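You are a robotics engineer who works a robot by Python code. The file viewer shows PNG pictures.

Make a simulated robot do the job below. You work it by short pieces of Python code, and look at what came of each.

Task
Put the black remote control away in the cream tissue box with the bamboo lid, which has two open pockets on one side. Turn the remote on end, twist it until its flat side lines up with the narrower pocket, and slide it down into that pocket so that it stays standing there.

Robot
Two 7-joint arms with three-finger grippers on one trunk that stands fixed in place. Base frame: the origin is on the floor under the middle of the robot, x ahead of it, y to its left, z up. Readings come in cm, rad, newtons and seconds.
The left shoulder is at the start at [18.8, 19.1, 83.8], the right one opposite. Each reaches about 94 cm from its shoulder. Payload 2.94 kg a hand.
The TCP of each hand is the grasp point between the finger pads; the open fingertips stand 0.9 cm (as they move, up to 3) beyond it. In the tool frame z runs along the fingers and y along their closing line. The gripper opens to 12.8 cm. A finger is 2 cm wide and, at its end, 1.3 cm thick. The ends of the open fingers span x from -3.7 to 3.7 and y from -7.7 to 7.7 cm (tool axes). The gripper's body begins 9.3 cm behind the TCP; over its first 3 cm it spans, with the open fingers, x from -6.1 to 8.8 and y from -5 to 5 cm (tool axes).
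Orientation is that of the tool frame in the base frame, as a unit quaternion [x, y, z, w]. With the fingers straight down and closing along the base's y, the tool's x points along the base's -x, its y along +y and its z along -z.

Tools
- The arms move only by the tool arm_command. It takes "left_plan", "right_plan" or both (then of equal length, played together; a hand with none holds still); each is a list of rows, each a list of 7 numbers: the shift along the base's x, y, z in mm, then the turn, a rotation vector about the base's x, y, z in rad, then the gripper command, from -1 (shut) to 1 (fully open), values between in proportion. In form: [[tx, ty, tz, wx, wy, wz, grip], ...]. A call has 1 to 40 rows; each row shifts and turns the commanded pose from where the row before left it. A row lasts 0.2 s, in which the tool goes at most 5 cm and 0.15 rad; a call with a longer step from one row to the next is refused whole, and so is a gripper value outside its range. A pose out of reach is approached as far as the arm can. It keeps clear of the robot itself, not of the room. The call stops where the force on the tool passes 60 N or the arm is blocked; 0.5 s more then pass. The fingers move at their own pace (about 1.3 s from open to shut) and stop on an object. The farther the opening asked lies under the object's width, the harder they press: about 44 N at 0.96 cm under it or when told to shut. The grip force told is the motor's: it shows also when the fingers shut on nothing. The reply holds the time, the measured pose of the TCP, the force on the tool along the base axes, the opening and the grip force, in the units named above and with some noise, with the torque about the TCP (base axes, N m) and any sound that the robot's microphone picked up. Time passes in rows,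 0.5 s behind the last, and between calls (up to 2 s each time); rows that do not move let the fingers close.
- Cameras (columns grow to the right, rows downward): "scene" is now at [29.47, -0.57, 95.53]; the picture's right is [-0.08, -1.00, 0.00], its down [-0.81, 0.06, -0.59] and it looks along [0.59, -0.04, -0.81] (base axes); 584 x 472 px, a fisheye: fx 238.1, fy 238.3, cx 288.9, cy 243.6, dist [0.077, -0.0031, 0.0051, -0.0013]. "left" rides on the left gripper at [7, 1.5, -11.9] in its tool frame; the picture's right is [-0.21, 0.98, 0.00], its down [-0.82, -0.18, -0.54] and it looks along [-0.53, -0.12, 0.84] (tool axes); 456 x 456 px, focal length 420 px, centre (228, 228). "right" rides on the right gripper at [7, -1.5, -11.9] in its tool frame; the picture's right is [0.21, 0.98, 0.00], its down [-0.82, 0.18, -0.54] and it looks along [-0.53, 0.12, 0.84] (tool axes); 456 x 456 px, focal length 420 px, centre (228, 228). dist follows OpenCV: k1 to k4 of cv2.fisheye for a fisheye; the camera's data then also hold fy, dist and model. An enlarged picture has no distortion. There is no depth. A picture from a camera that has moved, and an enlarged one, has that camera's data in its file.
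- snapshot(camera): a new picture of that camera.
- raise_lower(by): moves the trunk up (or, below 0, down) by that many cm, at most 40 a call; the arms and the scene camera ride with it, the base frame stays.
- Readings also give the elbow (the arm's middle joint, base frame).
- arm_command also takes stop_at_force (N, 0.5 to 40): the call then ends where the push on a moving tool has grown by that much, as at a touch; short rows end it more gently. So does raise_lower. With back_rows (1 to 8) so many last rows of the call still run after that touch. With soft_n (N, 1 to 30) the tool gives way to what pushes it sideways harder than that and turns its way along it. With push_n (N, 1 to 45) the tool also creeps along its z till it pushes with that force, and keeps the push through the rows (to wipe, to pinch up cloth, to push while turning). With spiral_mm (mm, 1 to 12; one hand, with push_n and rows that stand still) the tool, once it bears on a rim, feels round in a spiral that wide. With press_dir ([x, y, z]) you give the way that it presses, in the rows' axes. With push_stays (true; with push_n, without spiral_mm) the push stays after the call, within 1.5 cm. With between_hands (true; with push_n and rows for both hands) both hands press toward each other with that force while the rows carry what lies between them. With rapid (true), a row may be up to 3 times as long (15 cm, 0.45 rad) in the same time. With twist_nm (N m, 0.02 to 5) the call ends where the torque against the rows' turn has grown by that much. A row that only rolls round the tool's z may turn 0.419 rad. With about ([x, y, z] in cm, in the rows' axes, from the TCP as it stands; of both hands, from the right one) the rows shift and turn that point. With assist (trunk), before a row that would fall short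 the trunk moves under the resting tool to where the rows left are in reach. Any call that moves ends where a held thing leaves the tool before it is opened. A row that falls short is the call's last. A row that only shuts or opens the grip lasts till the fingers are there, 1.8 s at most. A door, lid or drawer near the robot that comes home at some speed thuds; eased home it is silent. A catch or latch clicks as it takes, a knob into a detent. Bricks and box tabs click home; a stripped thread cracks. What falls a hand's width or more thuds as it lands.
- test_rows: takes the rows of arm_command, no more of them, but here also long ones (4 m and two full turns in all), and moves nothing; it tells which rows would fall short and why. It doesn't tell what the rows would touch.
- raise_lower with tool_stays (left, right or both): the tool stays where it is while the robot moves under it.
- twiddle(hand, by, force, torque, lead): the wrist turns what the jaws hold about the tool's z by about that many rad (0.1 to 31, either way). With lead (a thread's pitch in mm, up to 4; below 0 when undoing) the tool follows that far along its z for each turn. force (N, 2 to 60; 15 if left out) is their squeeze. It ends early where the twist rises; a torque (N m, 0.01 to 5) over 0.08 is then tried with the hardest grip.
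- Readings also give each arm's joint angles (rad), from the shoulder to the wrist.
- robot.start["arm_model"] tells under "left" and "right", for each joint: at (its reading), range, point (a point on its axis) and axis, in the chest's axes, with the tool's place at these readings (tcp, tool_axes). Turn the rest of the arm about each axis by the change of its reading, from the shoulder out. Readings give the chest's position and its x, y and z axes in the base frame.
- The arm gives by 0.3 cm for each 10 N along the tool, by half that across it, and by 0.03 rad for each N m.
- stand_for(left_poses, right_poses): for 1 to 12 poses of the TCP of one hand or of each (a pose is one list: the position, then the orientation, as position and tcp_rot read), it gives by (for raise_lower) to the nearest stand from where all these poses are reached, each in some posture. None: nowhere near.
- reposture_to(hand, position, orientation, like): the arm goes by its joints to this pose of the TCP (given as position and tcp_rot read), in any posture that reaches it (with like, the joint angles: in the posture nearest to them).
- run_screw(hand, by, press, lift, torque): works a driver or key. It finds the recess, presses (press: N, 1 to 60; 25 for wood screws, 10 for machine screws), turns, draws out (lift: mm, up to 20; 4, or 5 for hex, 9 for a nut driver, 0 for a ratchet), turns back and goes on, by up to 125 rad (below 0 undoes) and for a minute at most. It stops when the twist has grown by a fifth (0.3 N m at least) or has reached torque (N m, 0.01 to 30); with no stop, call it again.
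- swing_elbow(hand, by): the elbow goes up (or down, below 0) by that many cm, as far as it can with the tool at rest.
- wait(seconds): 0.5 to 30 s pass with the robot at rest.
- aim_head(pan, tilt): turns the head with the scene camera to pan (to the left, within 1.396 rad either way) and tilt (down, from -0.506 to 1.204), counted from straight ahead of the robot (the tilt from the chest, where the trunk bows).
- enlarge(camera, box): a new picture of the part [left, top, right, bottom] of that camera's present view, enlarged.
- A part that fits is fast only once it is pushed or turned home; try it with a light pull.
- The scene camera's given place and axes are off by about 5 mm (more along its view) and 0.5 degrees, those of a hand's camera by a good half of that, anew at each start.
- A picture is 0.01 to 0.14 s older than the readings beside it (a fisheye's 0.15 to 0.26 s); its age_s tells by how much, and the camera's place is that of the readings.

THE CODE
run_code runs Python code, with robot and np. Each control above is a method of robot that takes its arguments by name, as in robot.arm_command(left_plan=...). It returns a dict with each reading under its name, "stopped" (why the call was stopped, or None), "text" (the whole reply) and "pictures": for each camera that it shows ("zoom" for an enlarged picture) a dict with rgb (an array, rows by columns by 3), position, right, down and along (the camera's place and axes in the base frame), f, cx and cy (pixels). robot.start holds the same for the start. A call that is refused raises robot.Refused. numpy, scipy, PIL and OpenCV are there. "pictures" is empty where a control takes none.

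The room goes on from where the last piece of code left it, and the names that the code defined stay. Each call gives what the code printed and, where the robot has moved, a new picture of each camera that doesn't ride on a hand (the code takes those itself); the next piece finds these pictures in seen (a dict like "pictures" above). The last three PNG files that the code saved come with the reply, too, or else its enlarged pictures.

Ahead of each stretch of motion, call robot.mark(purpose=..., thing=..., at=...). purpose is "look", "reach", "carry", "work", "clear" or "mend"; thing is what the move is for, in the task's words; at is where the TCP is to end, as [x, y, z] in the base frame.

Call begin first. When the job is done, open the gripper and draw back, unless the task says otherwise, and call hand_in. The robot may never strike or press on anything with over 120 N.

Request:
begin()

```text
The code runs in /workdir/runs/start0.
time_s: 0.0
left_position: [67.63, 16.22, 65.77]
left_tcp_rot: [0.0, 1.0, -0.001, 0.0]
left_contact_force: [-0.4, -0.3, -0.9]
left_wrist_torque: [0.01, 0.0, -0.01]
left_opening: 12.79
left_gripper_force: 0.0
left_joint angles: [1.806, 1.084, -0.578, 1.773, 1.382, -2.011, 0.976]
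left_elbow: [47.46, 39.79, 75.93]
right_position: [61.68, -31.31, 68.1]
right_tcp_rot: [0.0, 1.0, -0.001, 0.0]
right_contact_force: [0.3, -0.5, -0.1]
right_wrist_torque: [0.0, -0.02, 0.01]
right_opening: 12.8
right_gripper_force: 0.0
right_joint angles: [1.431, 1.405, -0.185, 1.897, 1.513, -2.011, 0.754]
right_elbow: [37.3, -50.03, 77.69]
trunk travel left (down, up): [-6.2, 48.5]
chest position: [14.02, -0.04, 85.13]
chest axes: [[0.6841, -0.0001, -0.7294], [0.0002, 1.0, 0.0], [0.7294, -0.0002, 0.6841]]
head pan, tilt: [-0.075, 0.942]
at 0 s; pictures: scene
```

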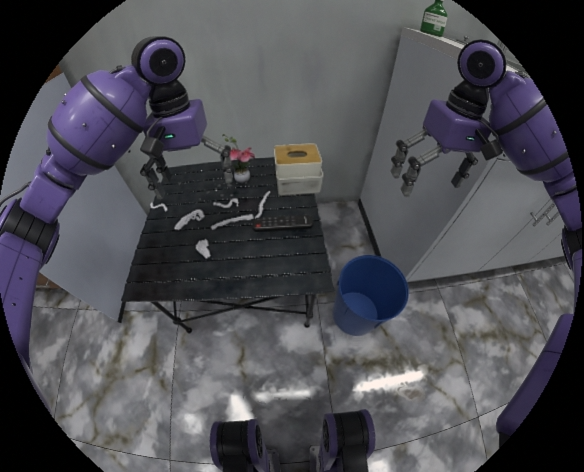

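```python
from PIL import Image
import json
print({k:v for k,v in robot.start.items() if k not in('pictures','text')})
s0=robot.start['pictures']['scene']
print({k:v for k,v in s0.items() if k!='rgb'})
def save(p,n): Image.fromarray(np.asarray(p['rgb']).astype(np.uint8)).save(n)
z0=robot.enlarge(camera='scene',box=[230,130,350,250])['pictures']['zoom']
print({k:v for k,v in z0.items() if k!='rgb'}, z0['rgb'].shape)
save(z0,'z0.png')
l0=robot.snapshot(camera='left')['pictures']['left']; save(l0,'l0.png')
r0=robot.snapshot(camera='right')['pictures']['right']; save(r0,'r0.png')
print({k:v for k,v in l0.items() if k!='rgb'})
print({k:v for k,v in r0.items() if k!='rgb'})
```

```text
{'stopped': None, 'time_s': 0.0, 'left_position': [67.63, 16.22, 65.77], 'left_tcp_rot': [0.0, 1.0, -0.001, 0.0], 'left_contact_force': [-0.4, -0.3, -0.9], 'left_wrist_torque': [0.01, 0.0, -0.01], 'left_opening': 12.79, 'left_gripper_force': 0.0, 'left_joint angles': [1.806, 1.084, -0.578, 1.773, 1.382, -2.011, 0.976], 'left_elbow': [47.46, 39.79, 75.93], 'right_position': [61.68, -31.31, 68.1], 'right_tcp_rot': [0.0, 1.0, -0.001, 0.0], 'right_contact_force': [0.3, -0.5, -0.1], 'right_wrist_torque': [0.0, -0.02, 0.01], 'right_opening': 12.8, 'right_gripper_force': 0.0, 'right_joint angles': [1.431, 1.405, -0.185, 1.897, 1.513, -2.011, 0.754], 'right_elbow': [37.3, -50.03, 77.69], 'trunk travel left (down, up)': [-6.2, 48.5], 'chest position': [14.02, -0.04, 85.13], 'chest axes': [[0.6841, -0.0001, -0.7294], [0.0002, 1.0, 0.0], [0.7294, -0.0002, 0.6841]], 'head pan, tilt': [-0.075, 0.942], 'arm_model': {'left': {'at': [1.80659, 1.0835, -0.5777, 1.77378, 1.38248, -2.0101, 0.97634], 'range': [[-1.15192, 2.96706], [-0.40143, 2.56563], [-2.56563, 2.56563], [0.03491, 2.51327], [-2.86234, 2.86234], [-2.00713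, 2.00713], [-3.00197, 3.00197]], 'point': [[2.0, 12.56, 0.0], [4.1, 19.07, 2.54], [11.62, 25.9, 6.54], [29.73, 39.84, 18.23], [32.35, 33.29, 26.93], [33.18, 16.16, 42.02], [37.2, 16.16, 38.26]], 'axis': [[0.0, -0.9553, -0.2955], [-0.2336, -0.2873, 0.9289], [-0.6889, -0.6253, -0.3666], [0.7024, -0.4509, -0.5508], [-0.0366, 0.7499, -0.6605], [-0.5668, -0.56, -0.6043], [-0.7294, 0.0, 0.6841]], 'slides': [False, False, False, False, False, False, False], 'tcp': [50.54, 16.16, 25.74], 'tool_axes': [[-0.6841, 0.0001, -0.7294], [0.0001, 1.0, 0.0001], [0.7294, 0.0, -0.6841]]}, 'right': {'at': [1.43152, 1.40429, -0.1857, 1.8963, 1.51268, -2.00975, 0.75398], 'range': [[-1.15192, 2.96706], [-0.40143, 2.56563], [-2.56563, 2.56563], [0.03491, 2.51327], [-2.86234, 2.86234], [-2.00713, 2.00713], [-3.00197, 3.00197]], 'point': [[2.0, -12.56, 0.0], [4.14, -19.31, 1.77], [9.0, -28.83, 4.0], [21.28, -49.91, 11.97], [24.42, -45.47, 21.76], [27.66, -31.3, 39.39], [31.67, -31.31, 35.63]], 'axis': [[0.0, -0.9553, 0.2955], [-0.1389, -0.2927, -0.9461], [0.4454, -0.8717, 0.2043], [-0.8437, -0.3322, 0.4217], [0.1415, 0.6201, 0.7717], [0.468, -0.7288, 0.4998], [0.7295, -0.0007, -0.684]], 'slides': [False, False, False, False, False, False, False], 'tcp': [45.02, -31.32, 23.11], 'tool_axes': [[-0.684, -0.0003, -0.7295], [0.0003, 1.0, -0.0007], [0.7295, -0.0007, -0.684]]}}}
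{'position': array([29.47, -0.57, 95.53]), 'right': array([-0.0756, -0.9971,  0.    ]), 'down': array([-0.8068,  0.0611, -0.5876]), 'along': array([ 0.5859, -0.0444, -0.8091]), 'f': 238.1, 'cx': 288.9, 'cy': 243.6, 'fy': 238.3, 'dist': array([ 0.077 , -0.0031,  0.0051, -0.0013]), 'model': 'fisheye', 'age_s': 0.175}
{'position': array([29.47, -0.57, 95.53]), 'right': array([-0.0756, -0.9971,  0.    ]), 'down': array([-0.8068,  0.0611, -0.5876]), 'along': array([ 0.5859, -0.0444, -0.8091]), 'f': 1072.4, 'cx': 286.2, 'cy': 553.8, 'age_s': 0.175} (584, 584, 3)
{'position': array([60.34, 17.62, 77.87]), 'right': array([ 2.137e-01,  9.769e-01, -8.000e-04]), 'down': array([ 0.8216, -0.1794,  0.5412]), 'along': array([ 0.5286, -0.1163, -0.841 ]), 'f': 420.5, 'cx': 228.0, 'cy': 228.0, 'age_s': 0.044}
{'position': array([ 54.67, -32.89,  80.  ]), 'right': array([-2.146e-01,  9.767e-01,  4.000e-04]), 'down': array([0.8209, 0.1802, 0.542 ]), 'along': array([ 0.5293,  0.1166, -0.8404]), 'f': 420.5, 'cx': 228.0, 'cy': 228.0, 'age_s': 0.05}
at 0 s; pictures: z0.png, l0.png, r0.png
```

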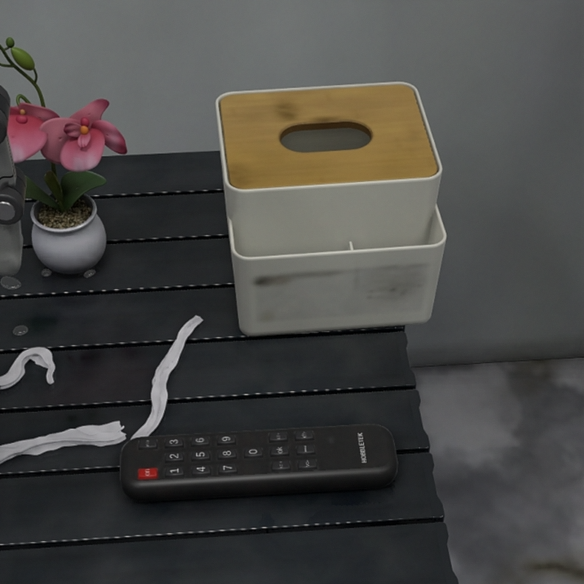

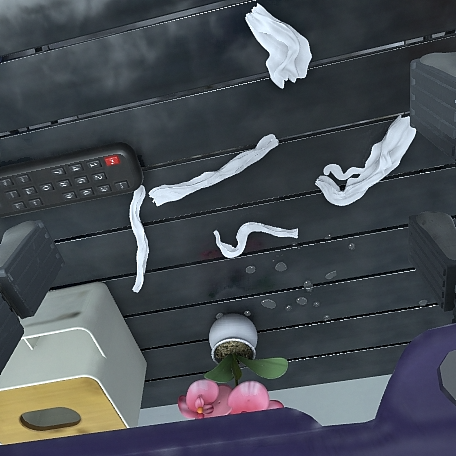

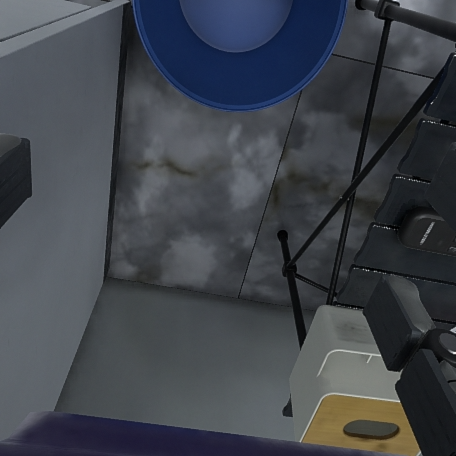

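```python
def zoom(cam,box,name=None):
    p=robot.enlarge(camera=cam,box=box)['pictures']['zoom']
    if name: save(p,name)
    return p
zs_box=zoom('scene',[268,138,330,200],'zs_box.png')
zl_box=zoom('left',[0,270,170,440],'zl_box.png')
zr_box=zoom('right',[280,280,456,456],'zr_box.png')
for p in (zs_box,zl_box,zr_box): print(p['rgb'].shape,p['f'],p['cx'],p['cy'])
```

```text
(584, 584, 3) 2042.4 199.6 961.0
(456, 456, 3) 1127.8 611.6 -112.7
(456, 456, 3) 1089.4 -134.7 -134.7
at 0 s; pictures: zs_box.png, zl_box.png, zr_box.png
```

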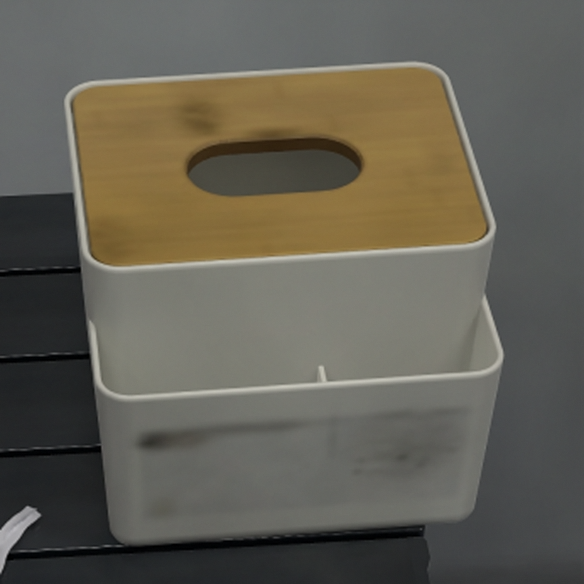

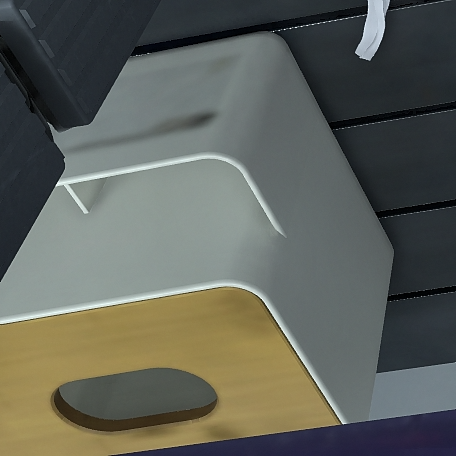

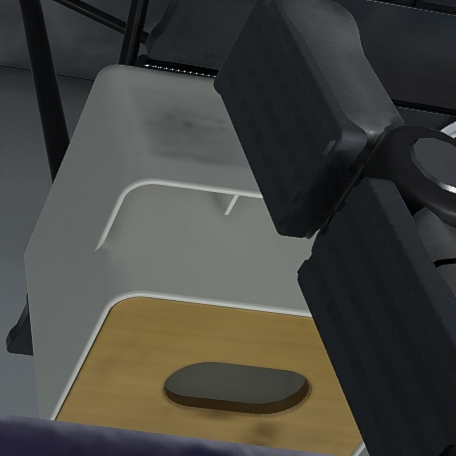

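```python
zs_rem=zoom('scene',[250,190,318,258],'zs_rem.png')
zl_rem=zoom('left',[0,100,170,270],'zl_rem.png')
zr_rem=zoom('right',[346,170,456,280],'zr_rem.png')
for p in (zs_rem,zl_rem,zr_rem): print(p['rgb'].shape,p['f'],p['cx'],p['cy'])
```

```text
(584, 584, 3) 2007.6 334.7 460.8
(456, 456, 3) 1127.8 611.6 343.3
(456, 456, 3) 1743.0 -489.2 240.4
at 0 s; pictures: zs_rem.png, zl_rem.png, zr_rem.png
```

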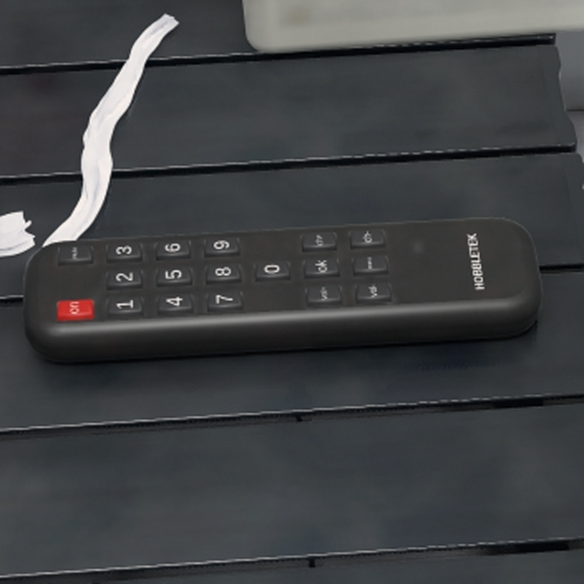

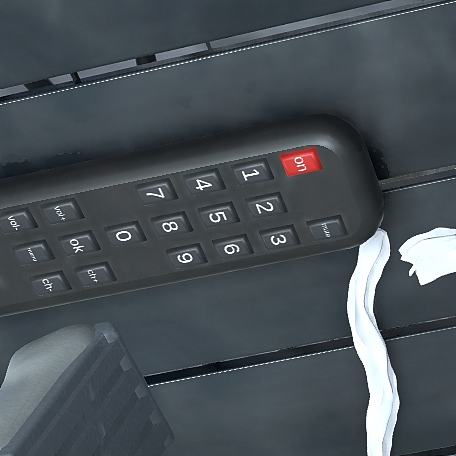

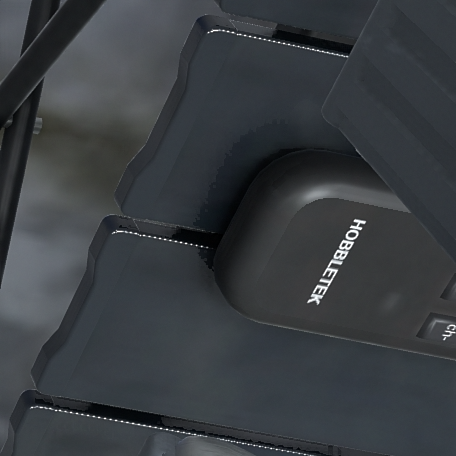

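```python
np.set_printoptions(precision=2,suppress=True)
def ray(p,u,v):
    d=p['along']+p['right']*(u-p['cx'])/p['f']+p['down']*(v-p['cy'])/p['f']
    return np.array(p['position'],float),d/np.linalg.norm(d)
def tri(*obs):
    A=np.zeros((3,3));b=np.zeros(3);R=[]
    for p,u,v in obs:
        o,d=ray(p,u,v);M=np.eye(3)-np.outer(d,d);A+=M;b+=M@o;R.append((o,M))
    X=np.linalg.solve(A,b)
    return X,[round(float(np.linalg.norm(M@(X-o))),2) for o,M in R]
def onz(p,u,v,z):
    o,d=ray(p,u,v);return o+d*(z-o[2])/d[2]
def proj(p,X):
    q=np.array(X)-p['position'];w=q@p['along']
    return np.array([p['cx']+p['f']*(q@p['right'])/w,p['cy']+p['f']*(q@p['down'])/w])
print('on',tri((zs_rem,74,308),(zl_rem,300,163)))
print('0',tri((zs_rem,272,269),(zl_rem,124,236)))
print('9',tri((zs_rem,222,245),(zl_rem,185,258)))
print('7',tri((zs_rem,224,299),(zl_rem,156,194)))
print('ch-',tri((zs_rem,368,238),(zl_rem,49,285),(zr_rem,449,332)))
print('H',tri((zs_rem,481,287),(zr_rem,359,224)))
print('K',tri((zs_rem,472,236),(zr_rem,314,299)))
print('div front',tri((zs_box,324,383),(zl_box,65,184),(zr_box,237,195)))
print('div back',tri((zs_box,321,367),(zl_box,87,212),(zr_box,227,213)))
print('hole c',tri((zs_box,275,167),(zl_box,135,400),(zr_box,236,388)))
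print('pocket L back',tri((zs_box,91,322),(zl_box,284,236)))
print('pocket R back',tri((zs_box,485,297),(zr_box,98,250)))
print('tissue end',tri((zs_rem,170,17),(zl_box,366,58)))
```

```text
on (array([72.42,  4.86, 45.28]), [0.24, 0.24])
0 (array([73.67, -1.71, 45.19]), [0.25, 0.25])
9 (array([74.85, -0.1 , 45.2 ]), [0.25, 0.25])
7 (array([72.5 , -0.05, 45.18]), [0.25, 0.25])
ch- (array([74.58, -4.92, 45.27]), [0.38, 0.2, 0.31])
H (array([71.92, -8.68, 45.62]), [0.28, 0.28])
K (array([74.2 , -8.66, 45.55]), [0.31, 0.31])
div front (array([87.62, -9.36, 48.66]), [0.55, 0.35, 0.21])
div back (array([89.02, -9.29, 48.51]), [0.39, 0.17, 0.26])
hole c (array([94.35, -8.03, 53.13]), [0.36, 0.18, 0.19])
pocket L back (array([90.28, -1.28, 50.15]), [0.2, 0.2])
pocket R back (array([ 89.77, -15.28,  50.79]), [0.19, 0.19])
tissue end (array([88.01,  1.35, 43.61]), [0.26, 0.26])
at 0 s; pictures: none, as the robot has not moved
```

```python
import cv2
def rect(p,z,x0,x1,y0,y1,s=30,grid=True):
    # image up = +x, image right = -y
    H=int((x1-x0)*s);W=int((y1-y0)*s)
    vv,uu=np.mgrid[0:H,0:W]
    X=np.stack([x1-vv/s,y1-uu/s,np.full(vv.shape,z)],-1)-p['position']
    w=X@p['along'];u=p['cx']+p['f']*(X@p['right'])/w;v=p['cy']+p['f']*(X@p['down'])/w
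    im=cv2.remap(np.ascontiguousarray(p['rgb']).astype(np.uint8),u.astype(np.float32),v.astype(np.float32),cv2.INTER_CUBIC)
    if grid:
        ov=im.copy()
        for x in range(int(np.ceil(x0)),int(x1)+1):
            cv2.line(ov,(0,int((x1-x)*s)),(W,int((x1-x)*s)),(0,255,255),1)
        for y in range(int(np.ceil(y0)),int(y1)+1):
            cv2.line(ov,(int((y1-y)*s),0),(int((y1-y)*s),H),(0,255,255),1)
        im=cv2.addWeighted(ov,.15,im,.85,0)
        for x in range(int(np.ceil(x0)),int(x1)+1):
            cv2.putText(im,str(x),(0,int((x1-x)*s)),0,.35,(255,60,60),1)
        for y in range(int(np.ceil(y0)),int(y1)+1):
            cv2.putText(im,str(y),(int((y1-y)*s),H-3),0,.35,(255,60,60),1)
    return im
ims=[rect(p,50.5,83,92,-18,2,40) for p in (zs_box,zl_box,zr_box)]
Image.fromarray(np.vstack(ims)).save('a.png')
ims=[rect(p,45.0,69,78,-13,9,40) for p in (zs_rem,zl_rem,zr_rem)]
Image.fromarray(np.vstack(ims)).save('b.png')
ims=[rect(p,53.3,86,101,-18,2,26) for p in (zs_box,zl_box,zr_box)]
Image.fromarray(np.vstack(ims)).save('c.png')
```

```text
at 0 s; pictures: a.png, b.png, c.png
```

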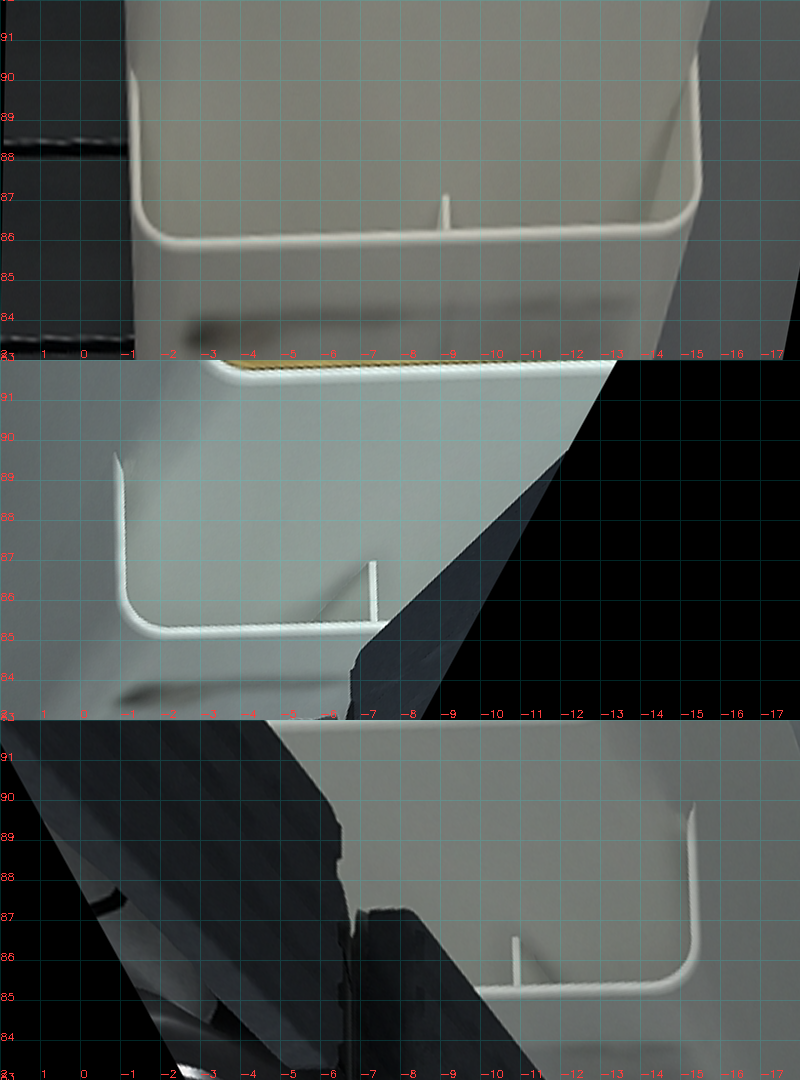

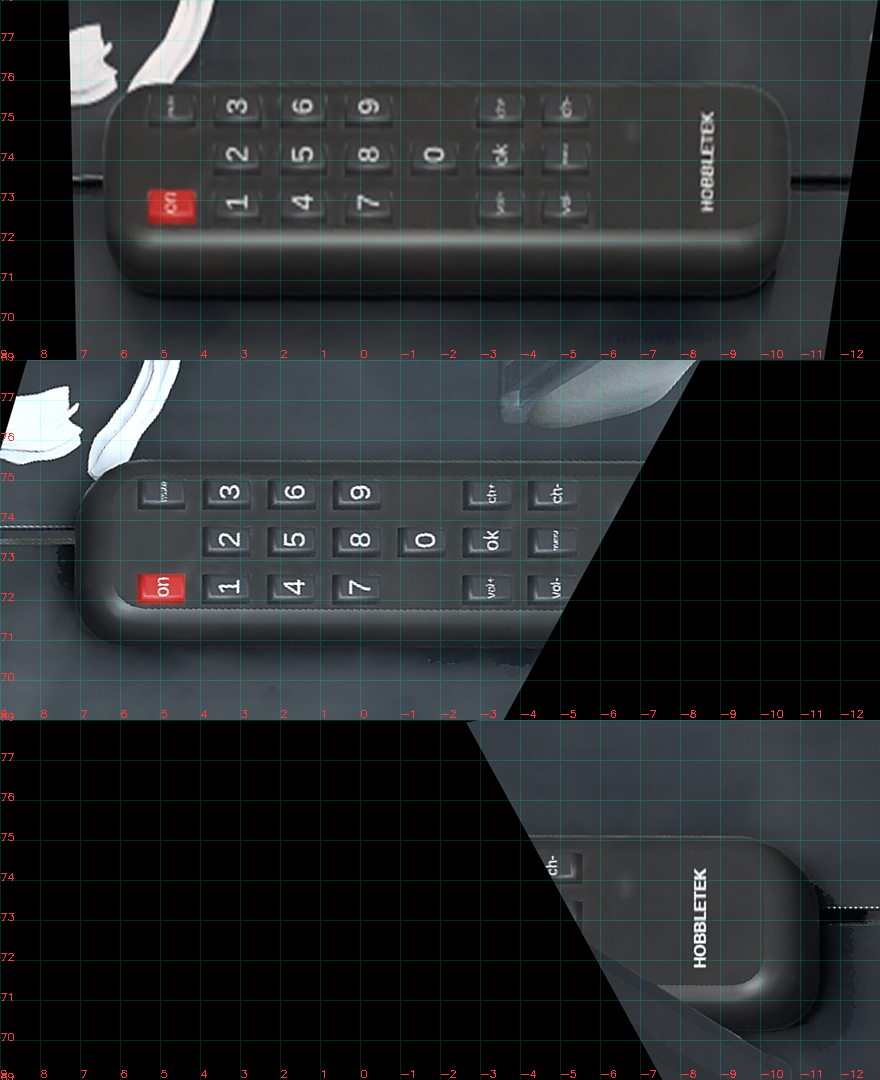

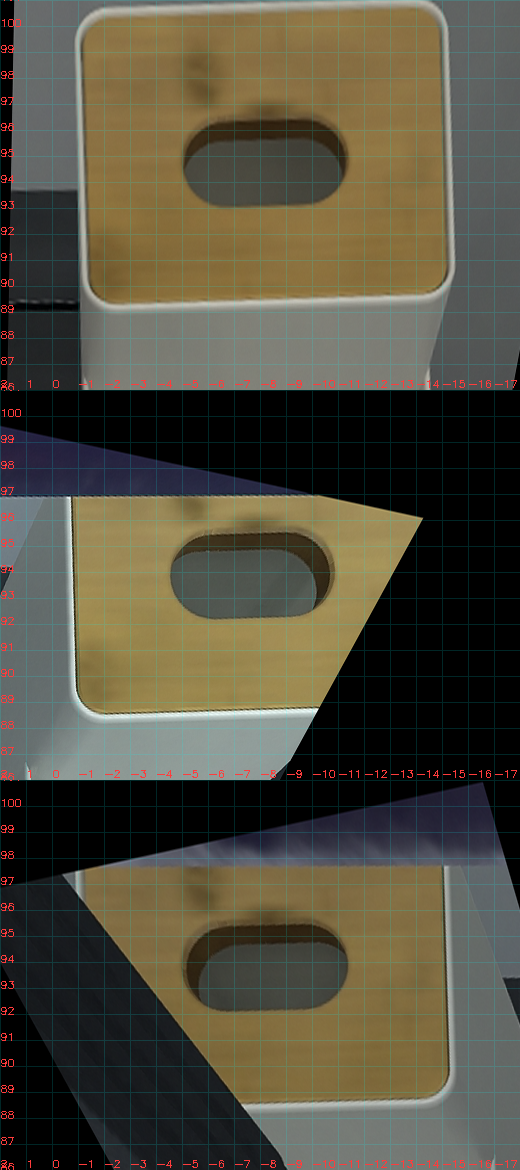

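```python
from scipy.spatial.transform import Rotation as Rot
from scipy.optimize import least_squares
zoom('scene',[120,60,260,200],'gl.png'); zoom('scene',[375,65,510,200],'gr.png')
zt=zoom('scene',[110,120,350,360],'tb.png')
AM=robot.start['arm_model']
st=robot.start
def fk(hand,q,st=st,pts=False):
    m=AM[hand];R=np.eye(3);t=np.zeros(3);P=[]
    for i in range(7):
        a=np.array(m['axis'][i]);a/=np.linalg.norm(a);p=np.array(m['point'][i])
        P.append(R@p+t)
        Ri=Rot.from_rotvec(a*(q[i]-m['at'][i])).as_matrix()
        t=t+R@(p-Ri@p);R=R@Ri
    C=np.array(st['chest axes']).T;c=np.array(st['chest position'])
    pos=C@(R@np.array(m['tcp'])+t)+c; T=C@R@np.array(m['tool_axes']).T
    if pts: return pos,T,[C@p+c for p in P]
    return pos,T
print(fk('left',st['left_joint angles'],pts=True))
def frame(y,z):
    y=np.array(y,float);z=np.array(z,float);return np.stack([np.cross(y,z),y,z],1)
def ik(hand,pos,T,q0,w=0.02):
    rg=np.array(AM[hand]['range']);q0=np.clip(q0,rg[:,0]+1e-3,rg[:,1]-1e-3)
    def f(q):
        p,R=fk(hand,q);return np.r_[p-pos,30*Rot.from_matrix(R@T.T).as_rotvec(),w*(q-q0)]
    r=least_squares(f,q0,bounds=(rg[:,0],rg[:,1]));return r.x,np.linalg.norm(r.fun[:6])
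for name,g,Tg,Tf in (('A',[73.4,1.3,46],frame([-1,0,0],[0,0,-1]),frame([0,1,0],[1,0,0])),('B',[73.4,1.3,46],frame([1,0,0],[0,0,-1]),frame([0,-1,0],[1,0,0])),("A'",[73.4,-5.5,46],frame([-1,0,0],[0,0,-1]),frame([0,-1,0],[1,0,0])),("B'",[73.4,-5.5,46],frame([1,0,0],[0,0,-1]),frame([0,1,0],[1,0,0]))):
  for hand in('left','right'):
    q=np.array(st[hand+'_joint angles']);p0,T0=fk(hand,q);out=[]
    for p1,T1 in((g,Tg),([85.5,-12.2,65],Tf),([85.5,-12.2,56],Tf)):
        p1=np.array(p1,float);rv=Rot.from_matrix(T1@T0.T).as_rotvec();em=0
        for s in np.linspace(.1,1,10):
            q,e=ik(hand,p0+(p1-p0)*s,Rot.from_rotvec(rv*s).as_matrix()@T0,q);em=max(em,e)
        print(name,hand,q,round(em,2),round(e,2),fk(hand,q,pts=True)[2][3]);p0,T0=p1,T1
```

```text
(array([67.37, 16.18, 65.84]), array([[-1., -0., -0.],
       [-0.,  1.,  0.],
       [ 0.,  0., -1.]]), [array([15.39, 12.52, 83.67]), array([18.68, 19.03, 83.88]), array([26.74, 25.86, 81.13]), array([47.65, 39.81, 75.91]), array([55.8 , 33.27, 79.94]), array([67.4 , 16.14, 89.64]), array([67.4 , 16.15, 84.13])])
A left [ 1.71  0.57 -0.68  1.31  0.88 -1.78  2.41] 0.0 0.0 [49.37 24.48 64.83]
A left [ 2.18  0.55 -1.67  1.46 -0.18 -1.46  1.94] 0.0 0.0 [54.79 18.39 77.47]
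A left [ 2.06  0.45 -1.73  1.27 -0.28 -1.41  2.06] 0.0 0.0 [53.23 16.2  72.15]
A right [ 1.84  0.62 -0.91  1.27  1.06 -1.65 -0.63] 0.0 0.0 [ 51.45 -24.3   68.6 ]
A right [ 1.16  0.33 -0.06  1.81 -0.43 -0.67  0.6 ] 0.0 0.0 [ 33.52 -23.74  50.45]
A right [ 1.09  0.21  0.01  1.64 -0.62 -0.41  0.69] 0.0 0.0 [ 29.86 -20.65  48.68]
B left [ 1.86  0.71 -1.    1.32  1.15 -1.6  -0.62] 0.0 0.0 [51.59 27.05 70.17]
B left [ 2.34  0.51 -1.91  1.46 -0.02 -1.47 -1.02] 0.0 0.0 [55.34 15.99 82.42]
B left [ 2.2   0.41 -1.96  1.27 -0.11 -1.44 -0.92] 0.0 0.0 [54.16 13.77 76.18]
B right [ 1.72  0.49 -0.63  1.27  0.8  -1.81  2.4 ] 0.0 0.0 [ 49.26 -21.57  64.06]
B right [ 1.21 -0.07  0.3   1.81 -0.12 -0.54  3.  ] 0.0 0.0 [ 31.32 -10.52  50.41]
B right [ 1.13 -0.07  0.3   1.64 -0.09 -0.3   3.  ] 0.0 0.0 [ 28.66 -11.51  49.18]
A' left [ 1.79  0.44 -0.72  1.18  0.85 -1.75  2.45] 0.0 0.0 [50.36 18.82 65.69]
A' left [ 1.36 -0.4   0.27  1.53 -0.45 -0.33  3.  ] 4.9 4.9 [30.44 -1.65 56.02]
A' left [ 1.32 -0.4   0.36  1.33 -0.44 -0.07  3.  ] 4.88 4.64 [29.48 -1.03 55.16]
A' right [ 1.76  0.75 -0.86  1.37  1.08 -1.66 -0.69] 0.0 0.0 [ 49.94 -29.7   68.24]
A' right [ 2.01  1.15 -1.6   1.84 -0.38 -1.25 -1.13] 0.0 0.0 [ 48.46 -39.79  79.2 ]
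A' right [ 1.89  1.03 -1.64  1.67 -0.53 -1.25 -1.  ] 0.0 0.0 [ 48.68 -37.52  74.1 ]
B' left [ 1.93  0.56 -1.04  1.19  1.13 -1.59 -0.58] 0.0 0.0 [52.67 21.11 70.58]
B' left [ 1.56  0.27 -0.69  1.45 -0.8  -1.08  1.23] 0.0 0.0 [43.9  15.5  57.63]
B' left [ 1.5   0.24 -0.75  1.26 -0.97 -1.    1.47] 0.0 0.0 [41.98 15.18 55.92]
B' right [ 1.64  0.61 -0.56  1.37  0.83 -1.83  2.33] 0.0 0.0 [ 47.93 -26.68  63.35]
B' right [ 1.81  1.13 -1.33  1.84 -0.43 -1.19  1.86] 0.0 0.0 [ 46.64 -40.78  74.77]
B' right [ 1.71  1.03 -1.38  1.67 -0.6  -1.17  2.  ] 0.0 0.0 [ 46.24 -38.7   70.05]
at 0 s; pictures: gl.png, gr.png, tb.png
```

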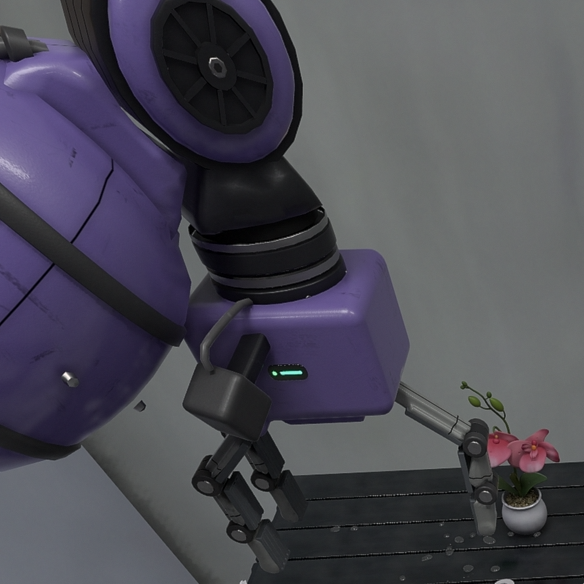

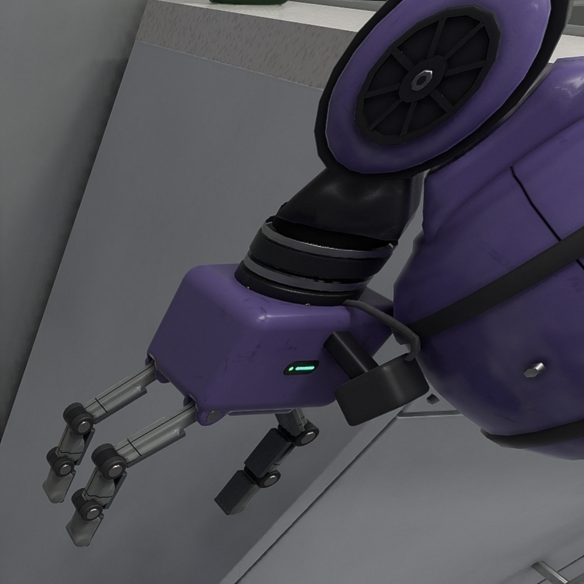

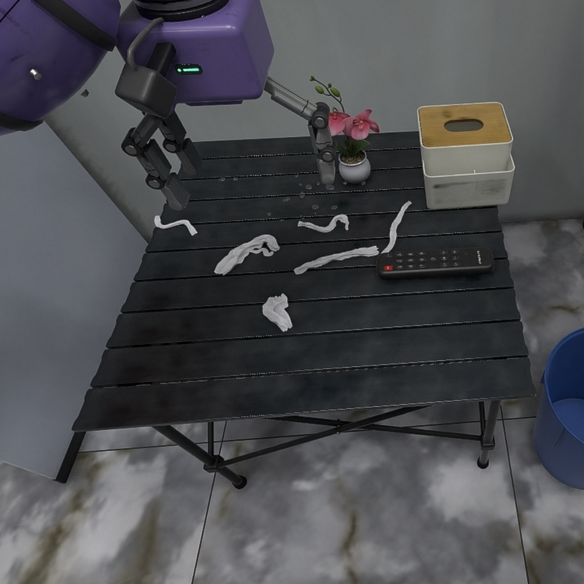

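```python
def ease(n):
    s=np.linspace(0,1,n+1); v=np.minimum(1,np.minimum((s[1:]+s[:-1])/2,1-(s[1:]+s[:-1])/2)/0.25+0.15)
    return np.r_[0,np.cumsum(v)/v.sum()]
def rows_from(P,Ts,G):
    return [list(map(float,np.r_[(P[i+1]-P[i])*10,Rot.from_matrix(Ts[i+1]@Ts[i].T).as_rotvec(),G[i+1]])) for i in range(len(P)-1)]
def line(p0,T0,p1,T1,g0,g1,n):
    p0=np.array(p0,float);p1=np.array(p1,float);rv=Rot.from_matrix(T1@T0.T).as_rotvec();s=ease(n)
    return rows_from([p0+(p1-p0)*k for k in s],[Rot.from_rotvec(rv*k).as_matrix()@T0 for k in s],[g0+(g1-g0)*min(1,k*1.3) for k in s])
def pose(r,h='left'): return np.array(r[h+'_position']),Rot.from_quat(r[h+'_tcp_rot']).as_matrix()
Tg=frame([1,0,0],[0,0,-1]);Tf=frame([0,-1,0],[1,0,0])
p0,T0=pose(st)
rows1=line(p0,T0,[73.4,1.0,53],Tg,1,0.03,15)
print(robot.test_rows(left_plan=rows1+line([73.4,1,53],Tg,[73.4,1,46.5],Tg,0,0,1)+line([73.4,1,46.5],Tg,[73.4,1,54],Tg,0,0,1)+line([73.4,1,54],Tg,[85.2,-12.2,65],Tf,0,0,18)+line([85.2,-12.2,65],Tf,[85.2,-12.2,55],Tf,0,0,2)+line([85.2,-12.2,55],Tf,[75,-12.2,60],Tf,0,0,2))['text'])
ims=[rect(p,43.5,70,83,-4,9,45) for p in (zs_rem,zl_rem)]
Image.fromarray(np.hstack(ims)).save('a.png')
zs_edge=zoom('scene',[285,190,345,250])
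zr_edge=zoom('right',[300,110,456,310])
ims=[rect(p,43.2,62,88,-18,-6,30) for p in (zs_edge,zr_edge)]
Image.fromarray(np.clip(np.hstack(ims)*1.8,0,255).astype(np.uint8)).save('b.png')
```

```text
every row is in reach
at 0 s; pictures: scene, a.png, b.png
```

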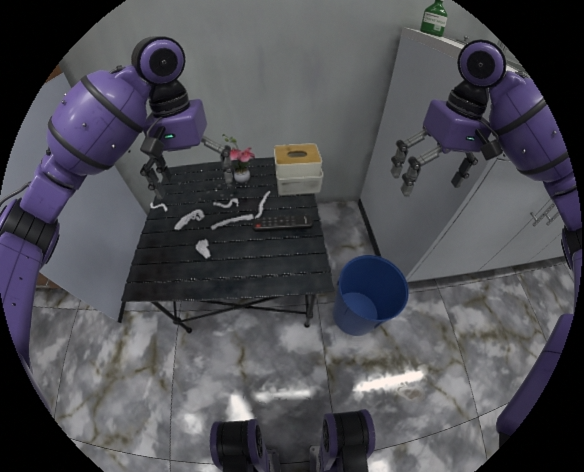

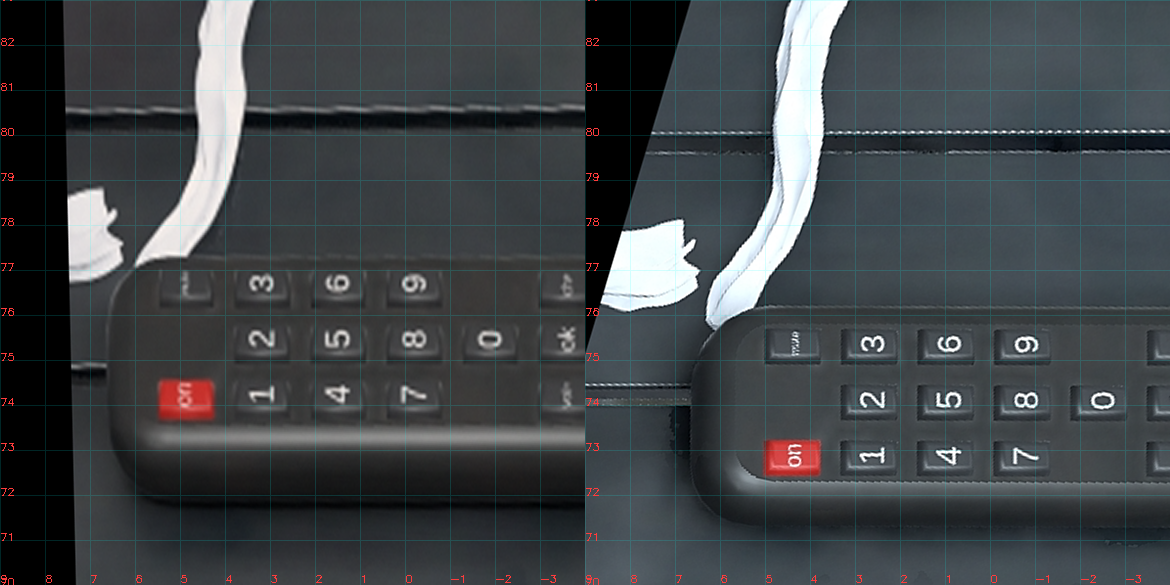

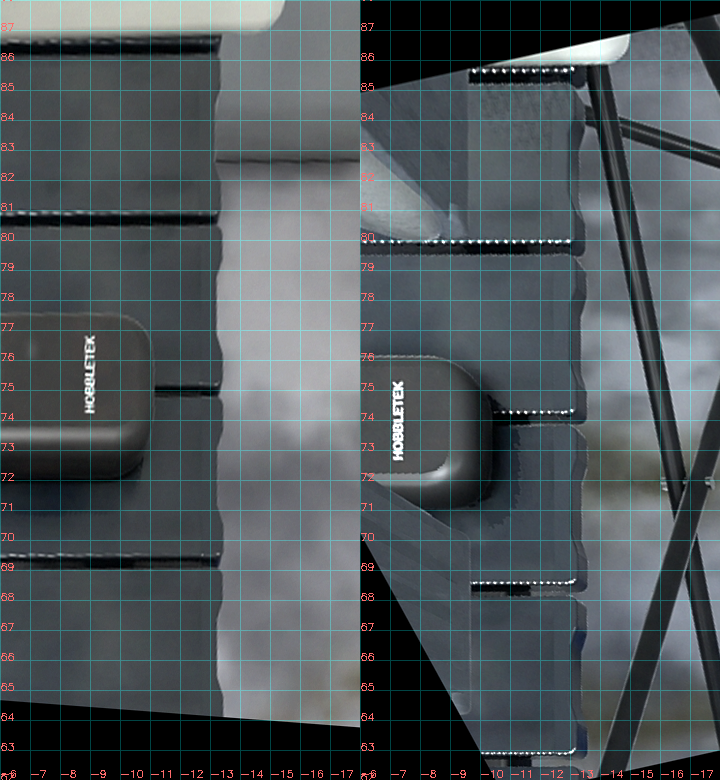

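```python
robot.mark(purpose='reach',thing='black remote control',at=[73.3,0.7,46.5])
r=robot.arm_command(left_plan=line(p0,T0,[73.3,0.7,52],Tg,1,0.0,15))
print(r['text']); r1=r
l1=robot.snapshot(camera='left')['pictures']['left']; save(l1,'l1.png')
zs1=zoom('scene',[240,170,320,250],'zs1.png')
print({k:v for k,v in l1.items() if k!='rgb'})
print({k:v for k,v in zs1.items() if k!='rgb'})
```

```text
time_s: 3.4
left_position: [73.09, 0.62, 52.24]
left_tcp_rot: [0.709, 0.705, 0.0, 0.0]
left_contact_force: [1.1, 0.5, -0.5]
left_wrist_torque: [0.01, 0.03, -0.01]
left_opening: 6.36
left_gripper_force: 0.0
left_joint angles: [2.002, 0.773, -1.094, 1.395, 1.3, -1.62, -0.545]
left_elbow: [53.3, 28.22, 75.09]
right_position: [61.69, -31.31, 68.09]
right_tcp_rot: [0.0, 1.0, -0.001, 0.0]
right_contact_force: [0.3, -1.0, 0.9]
right_wrist_torque: [-0.02, 0.02, 0.03]
right_opening: 12.8
right_gripper_force: 0.2
right_joint angles: [1.431, 1.405, -0.185, 1.897, 1.513, -2.011, 0.754]
right_elbow: [37.26, -49.94, 77.8]
left joints allow a turn about the tool's z of: [1.745, -3.665]
trunk travel left (down, up): [-6.2, 48.5]
chest position: [14.05, -0.04, 85.08]
chest axes: [[0.6838, 0.0001, -0.7296], [0.0, 1.0, 0.0001], [0.7296, 0.0, 0.6838]]
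head pan, tilt: [-0.075, 0.942]
{'position': array([74.54,  7.63, 64.21]), 'right': array([ 0.98, -0.22,  0.  ]), 'down': array([-0.18, -0.82,  0.54]), 'along': array([-0.12, -0.53, -0.84]), 'f': 420.5, 'cx': 228.0, 'cy': 228.0, 'age_s': 0.034}
{'position': array([29.49, -0.57, 95.48]), 'right': array([-0.08, -1.  , -0.  ]), 'down': array([-0.81,  0.06, -0.59]), 'along': array([ 0.59, -0.04, -0.81]), 'f': 1680.6, 'cx': 357.7, 'cy': 537.9, 'age_s': 0.165}
at 3 s; pictures: scene, l1.png, zs1.png
```

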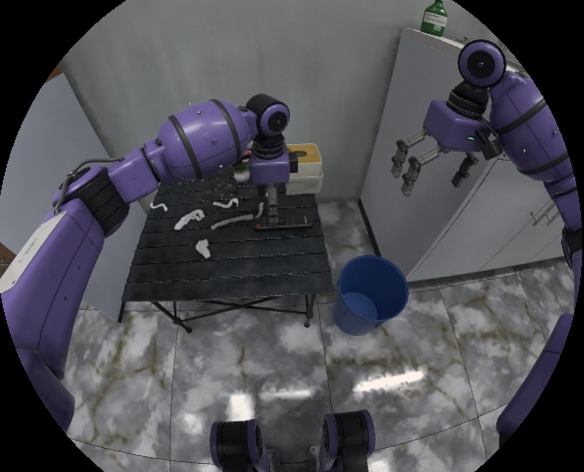

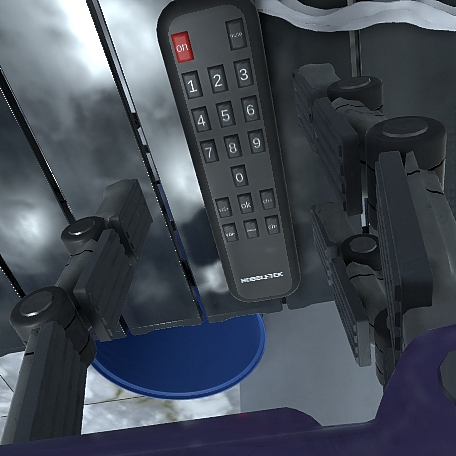

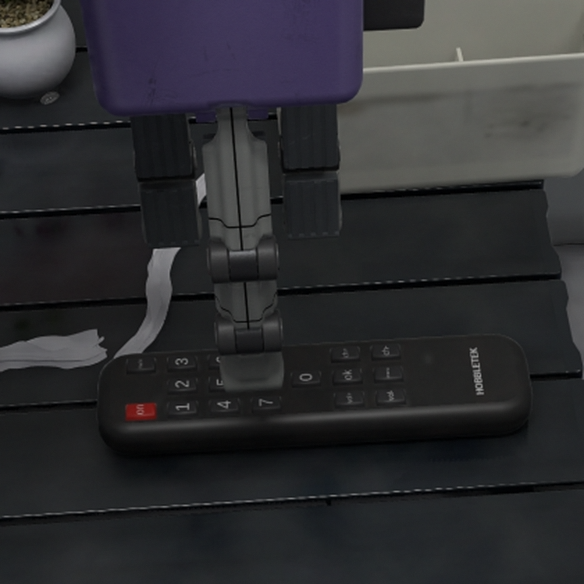

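```python
zl1a=zoom('left',[130,0,330,200],'a.png')
zl1b=zoom('left',[190,150,360,320],'b.png')
zl1c=zoom('left',[70,160,190,280],'c.png')
print('on',tri((l1,182,47),(zl_rem,300,163)),tri((l1,182,47),(zs_rem,74,308)))
print('0',tri((l1,239.5,177.5),(zl_rem,124,236)),tri((l1,239.5,177.5),(zs_rem,272,269)))
print('9',tri((l1,256.5,143),(zl_rem,185,258)))
print('ch-',tri((l1,272.5,225),(zl_rem,49,285),(zr_rem,449,332)))
p1,T1=pose(r1)
def onplane(p,u,v,P,n):
    o,d=ray(p,u,v);return o+d*((P-o)@n)/(d@n)
for nm,cam,u,v,yy in (('thumb a',l1,138,180,-3.18),('thumb b',l1,153,219,-3.18),('f1 a',l1,293,70,3.18),('f2 a',l1,313,207,3.18),('f1 s',zs1,146,246,3.18),('f1 s',zs1,200,245,3.18),('f2 s',zs1,285,239,3.18),('f2 s',zs1,339,237,3.18)):
    X=onplane(cam,u,v,p1+T1[:,1]*yy,T1[:,1]);print(nm,T1.T@(X-p1))
```

```text
on (array([72.07,  5.11, 45.62]), [0.08, 0.08]) (array([72.11,  4.86, 45.84]), [0.21, 0.21])
0 (array([73.17, -1.11, 45.91]), [0.04, 0.04]) (array([73.26, -1.56, 45.71]), [0.32, 0.32])
9 (array([74.29,  0.47, 45.96]), [0.05, 0.05])
ch- (array([74.41, -4.75, 45.08]), [0.17, 0.23, 0.09])
thumb a [ 1.13 -3.18  1.72]
thumb b [-0.6  -3.18  1.79]
f1 a [2.74 3.18 5.75]
f2 a [-3.16  3.18  4.7 ]
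f1 s [3.33 3.18 1.76]
f1 s [1.3  3.18 1.84]
f2 s [-1.93  3.18  1.75]
f2 s [-3.99  3.18  1.78]
at 3 s; pictures: a.png, b.png, c.png
```

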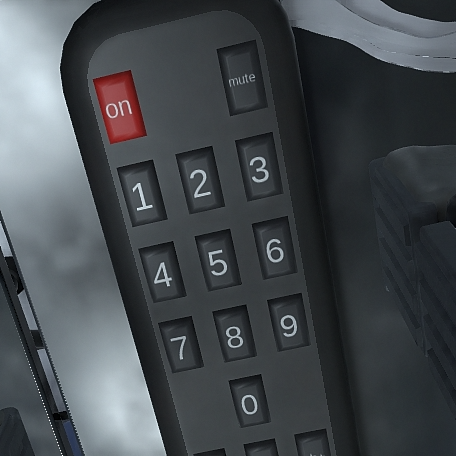

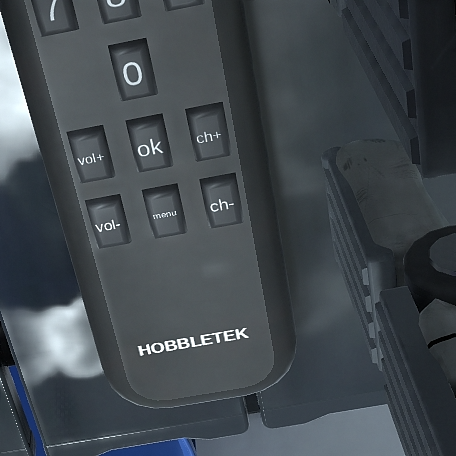

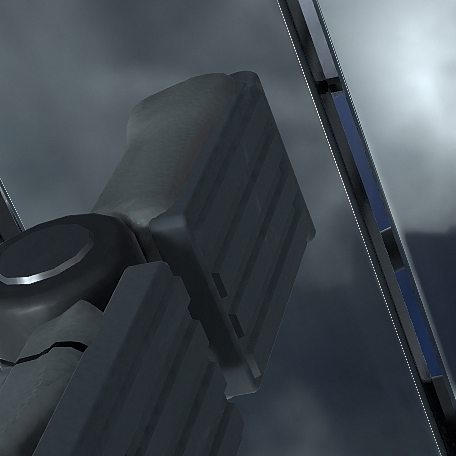

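```python
for p in (zs_box,zs_rem,zs1,zs_edge,z0,zt): p['cam']='s'
for p in (zl_box,zl_rem,l0,l1,zl1a,zl1b,zl1c): p['cam']='l'
for p in (zr_box,zr_rem,r0,zr_edge): p['cam']='r'
print(l1['position'],zl1a['position'],zl1b['position'], T1.T@(l1['position']-p1), T0.T@(l0['position']-p0), pose(st,'right')[1].T@(r0['position']-pose(st,'right')[0]))
OBS={'on':[(zs_rem,74,308),(zl_rem,300,164),(zl1a,119,109),(zs1,140,410)],
'1':[(zs_rem,125,305),(zl_rem,252,174),(zl1a,142,196),(zs1,183,407)],
'3':[(zs_rem,124,250),(zl_rem,278,238),(zl1a,259,170),(zs1,181,361)],
'7':[(zs_rem,224,299),(zl_rem,156,194),(zl1a,180,348),(zs1,266,402)],
'9':[(zs_rem,222,245),(zl_rem,185,258),(zl1a,289,326)],
'0':[(zs_rem,272,269),(zl_rem,124,236),(zl1a,250,405),(zl1b,132,74),(zs1,306,377)],
'ok':[(zs_rem,321,266),(zl_rem,77,246),(zl1b,150,148),(zs1,348,374)],
'ch-':[(zs_rem,368,238),(zl_rem,49,285),(zr_rem,449,332),(zl1b,222,205)],
'vol-':[(zs_rem,374,291),(zl_rem,15,222),(zl1b,107,226)],
'H':[(zs_rem,481,287),(zr_rem,359,224),(zl1b,144,351),(zs1,481,392)],
'K':[(zs_rem,472,236),(zr_rem,314,299),(zl1b,242,334),(zs1,474,350)],
'divb':[(zs_box,321,367),(zl_box,87,212),(zr_box,227,213),(zs1,458,48)],
'hole':[(zs_box,275,167),(zl_box,135,400),(zr_box,236,388)],
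'pl':[(zs_box,91,322),(zl_box,284,236)],
'pr':[(zs_box,485,297),(zr_box,98,250)],
'tis':[(zs_rem,170,17),(zl_box,366,58)]}
def corr(p,c):
    B=np.stack([p['right'],p['down'],p['along']],1);B2=B@Rot.from_rotvec(c[3:]).as_matrix()
    q=dict(p);q['position']=p['position']+B@c[:3];q['right'],q['down'],q['along']=B2.T;return q
# finger tip inner corners: (cam,u,v,x,side)
FO=[(zs1,146,246,3.7,1),(zs1,200,245,1.7,1),(zs1,285,239,-1.7,1),(zs1,339,237,-3.7,1),(zl1c,255,70,.95,-1),(zl1c,317,236,-.95,-1),(zl1a,371,160,3.65,1),(zl1b,322,151,-1.75,1)]
def BA(OBS,extra=None,ne=0,e0=()):
    names=list(OBS);X0=np.array([tri(*OBS[n])[0] for n in names])
    top=[i for i,n in enumerate(names) if n in('on','1','3','7','9','0','ok','ch-','vol-')]
    def f(x):
        C=dict(zip('slr',x[:18].reshape(3,6)));ext,half=x[18:20];e=x[20:20+ne];X=x[20+ne:].reshape(-1,3);res=[]
        for n,Xi in zip(names,X):
            for p,u,v in OBS[n]:
                d=np.linalg.norm(Xi-p['position'])
                res+=list((proj(corr(p,C[p['cam']]),Xi)-[u,v])/p['f']*d/0.06)
        for p,u,v,xx,sd in FO:
            Xi=p1+T1@[xx,sd*half,ext];d=np.linalg.norm(Xi-p['position'])
            res+=list((proj(corr(p,C[p['cam']]),Xi)-[u,v])/p['f']*d/0.1)
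        res+=list((X[top,2]-X[top,2].mean())/0.03)+[(half-3.18)/0.1]
        for k,s in (('s',1),('l',.55),('r',.55)):
            res+=list(C[k][:3]/(np.array([.35,.35,.6])*s))+list(C[k][3:]/(0.006*s))
        if extra: res+=extra(C,e,dict(zip(names,X)))
        return np.array(res)
    sol=least_squares(f,np.r_[np.zeros(18),2.5,3.18,e0,X0.ravel()],loss='soft_l1')
    x=sol.x;sd=np.sqrt(np.diag(np.linalg.inv(sol.jac.T@sol.jac)))
    C=dict(zip('slr',x[:18].reshape(3,6)))
    print('cost',sol.cost,len(sol.fun),'ext,half',x[18:20],sd[18:20])
    for k in C: print(k,C[k][:3],np.degrees(C[k][3:]))
    if ne: print('e',x[20:20+ne],sd[20:20+ne])
    X=dict(zip(names,x[20+ne:].reshape(-1,3)))
    for n,s in zip(names,sd[20+ne:].reshape(-1,3)): print(n,X[n],s)
    return C,X,x[20:20+ne],sol
C,X,_,sol=BA(OBS)
print(sol.fun)
```

```text
[74.54  7.63 64.21] [74.54  7.63 64.21] [74.54  7.63 64.21] [  7.02   1.41 -11.97] [  7.29   1.38 -12.1 ] [  7.01  -1.6  -11.9 ]
cost 9.487748315472542 156 ext,half [2.53 3.19] [0.26 0.05]
s [-0.18  0.51 -0.59] [-0.14 -0.1   0.14]
l [ 0.28 -0.06 -0.38] [ 0.13 -0.08 -0.01]
r [-0.05  0.04  0.15] [-0.05 -0.03  0.05]
on [72.2   5.11 44.92] [0.05 0.04 0.26]
1 [72.21  3.44 44.92] [0.05 0.04 0.26]
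3 [74.59  3.44 44.93] [0.06 0.04 0.26]
7 [72.19  0.16 44.93] [0.05 0.05 0.26]
9 [74.58  0.13 44.93] [0.06 0.05 0.26]
0 [73.37 -1.51 44.93] [0.05 0.05 0.26]
ok [73.38 -3.18 44.93] [0.06 0.06 0.26]
ch- [74.55 -4.82 44.92] [0.06 0.06 0.26]
vol- [72.15 -4.8  44.92] [0.06 0.07 0.26]
H [72.18 -8.4  44.77] [0.06 0.07 0.26]
K [74.44 -8.4  44.75] [0.07 0.07 0.26]
divb [89.09 -9.24 48.23] [0.13 0.08 0.28]
hole [94.48 -7.98 52.88] [0.16 0.09 0.27]
pl [89.99 -1.02 50.07] [0.19 0.09 0.3 ]
pr [ 90.12 -15.18  50.23] [0.19 0.11 0.29]
tis [87.79  1.61 43.4 ] [0.18 0.08 0.32]
[ 0.2   0.03  0.18 -0.07 -0.29 -0.    0.05 -0.43 -0.1  -0.03 -0.42  0.18
 -0.15  0.11 -0.43 -0.17 -0.04  0.53  0.28  0.82 -0.1  -0.13  0.41  0.34
  0.05  0.14 -0.34 -0.02  0.25 -0.12 -0.32 -0.01 -0.03  0.2   0.04  0.05
  0.1   0.06  0.11  0.18 -0.11 -0.08 -0.09 -0.09  0.29 -0.05 -0.11 -0.05
  0.51  0.05  0.18 -0.14  0.21  0.05 -0.34  0.14 -0.21 -0.26 -0.17 -0.19
 -0.04  0.07 -0.02  0.04 -0.42  0.17 -0.42  0.15  0.16 -0.09 -0.2   0.01
 -0.33 -0.14 -0.17  0.28 -0.35 -0.15  0.39  0.57  0.23  0.2   0.29  0.02
 -0.13 -0.09 -0.02  0.19  0.01 -0.05 -0.    0.66  0.16  0.37  0.13  0.13
  0.06 -0.01  0.04  0.14  0.13 -0.84  0.08 -0.79 -0.13 -1.36  0.03 -1.25
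 -0.05  0.13 -0.04  0.13  0.62  0.19 -0.19 -0.47  0.96  0.08  0.02 -0.18
  0.52  0.06  0.02 -1.1   0.09  0.26  0.25  0.32 -0.08 -0.2   0.18  0.01
  0.05  0.07  0.12 -0.09 -0.05  0.15 -0.53  1.47 -0.99 -0.41 -0.3   0.4
  1.45 -0.31 -1.15  0.69 -0.42 -0.05 -0.26  0.2   0.44 -0.25 -0.14  0.28]
at 3 s; pictures: none, as the robot has not moved
```

```python
cc=lambda p:corr(p,C[p['cam']])
def br(im,k=1.7): return np.clip(im*k,0,255).astype(np.uint8)
ims=[rect(cc(p),42.9,67,82,-15,9,24) for p in (zt,l0,l1,zr_edge)]
Image.fromarray(br(np.vstack([np.hstack(ims[:2]),np.hstack(ims[2:])]))).save('a.png')
ims=[rect(cc(p),44.1,70,77,-12,9,48) for p in (l1,zl_rem,zr_rem)]
Image.fromarray(br(np.vstack(ims))).save('b.png')
ims=[rect(cc(p),42.9,67,77,-15,-9,60) for p in (zs_edge,zl1b,zr_rem)]
Image.fromarray(br(np.hstack(ims))).save('c.png')
cov=np.linalg.inv(sol.jac.T@sol.jac);w=np.zeros(len(sol.x));w[18]=1;w[22]=1;print(np.sqrt(w@cov@w))
```

```text
0.1013553483938161
at 3 s; pictures: a.png, b.png, c.png
```

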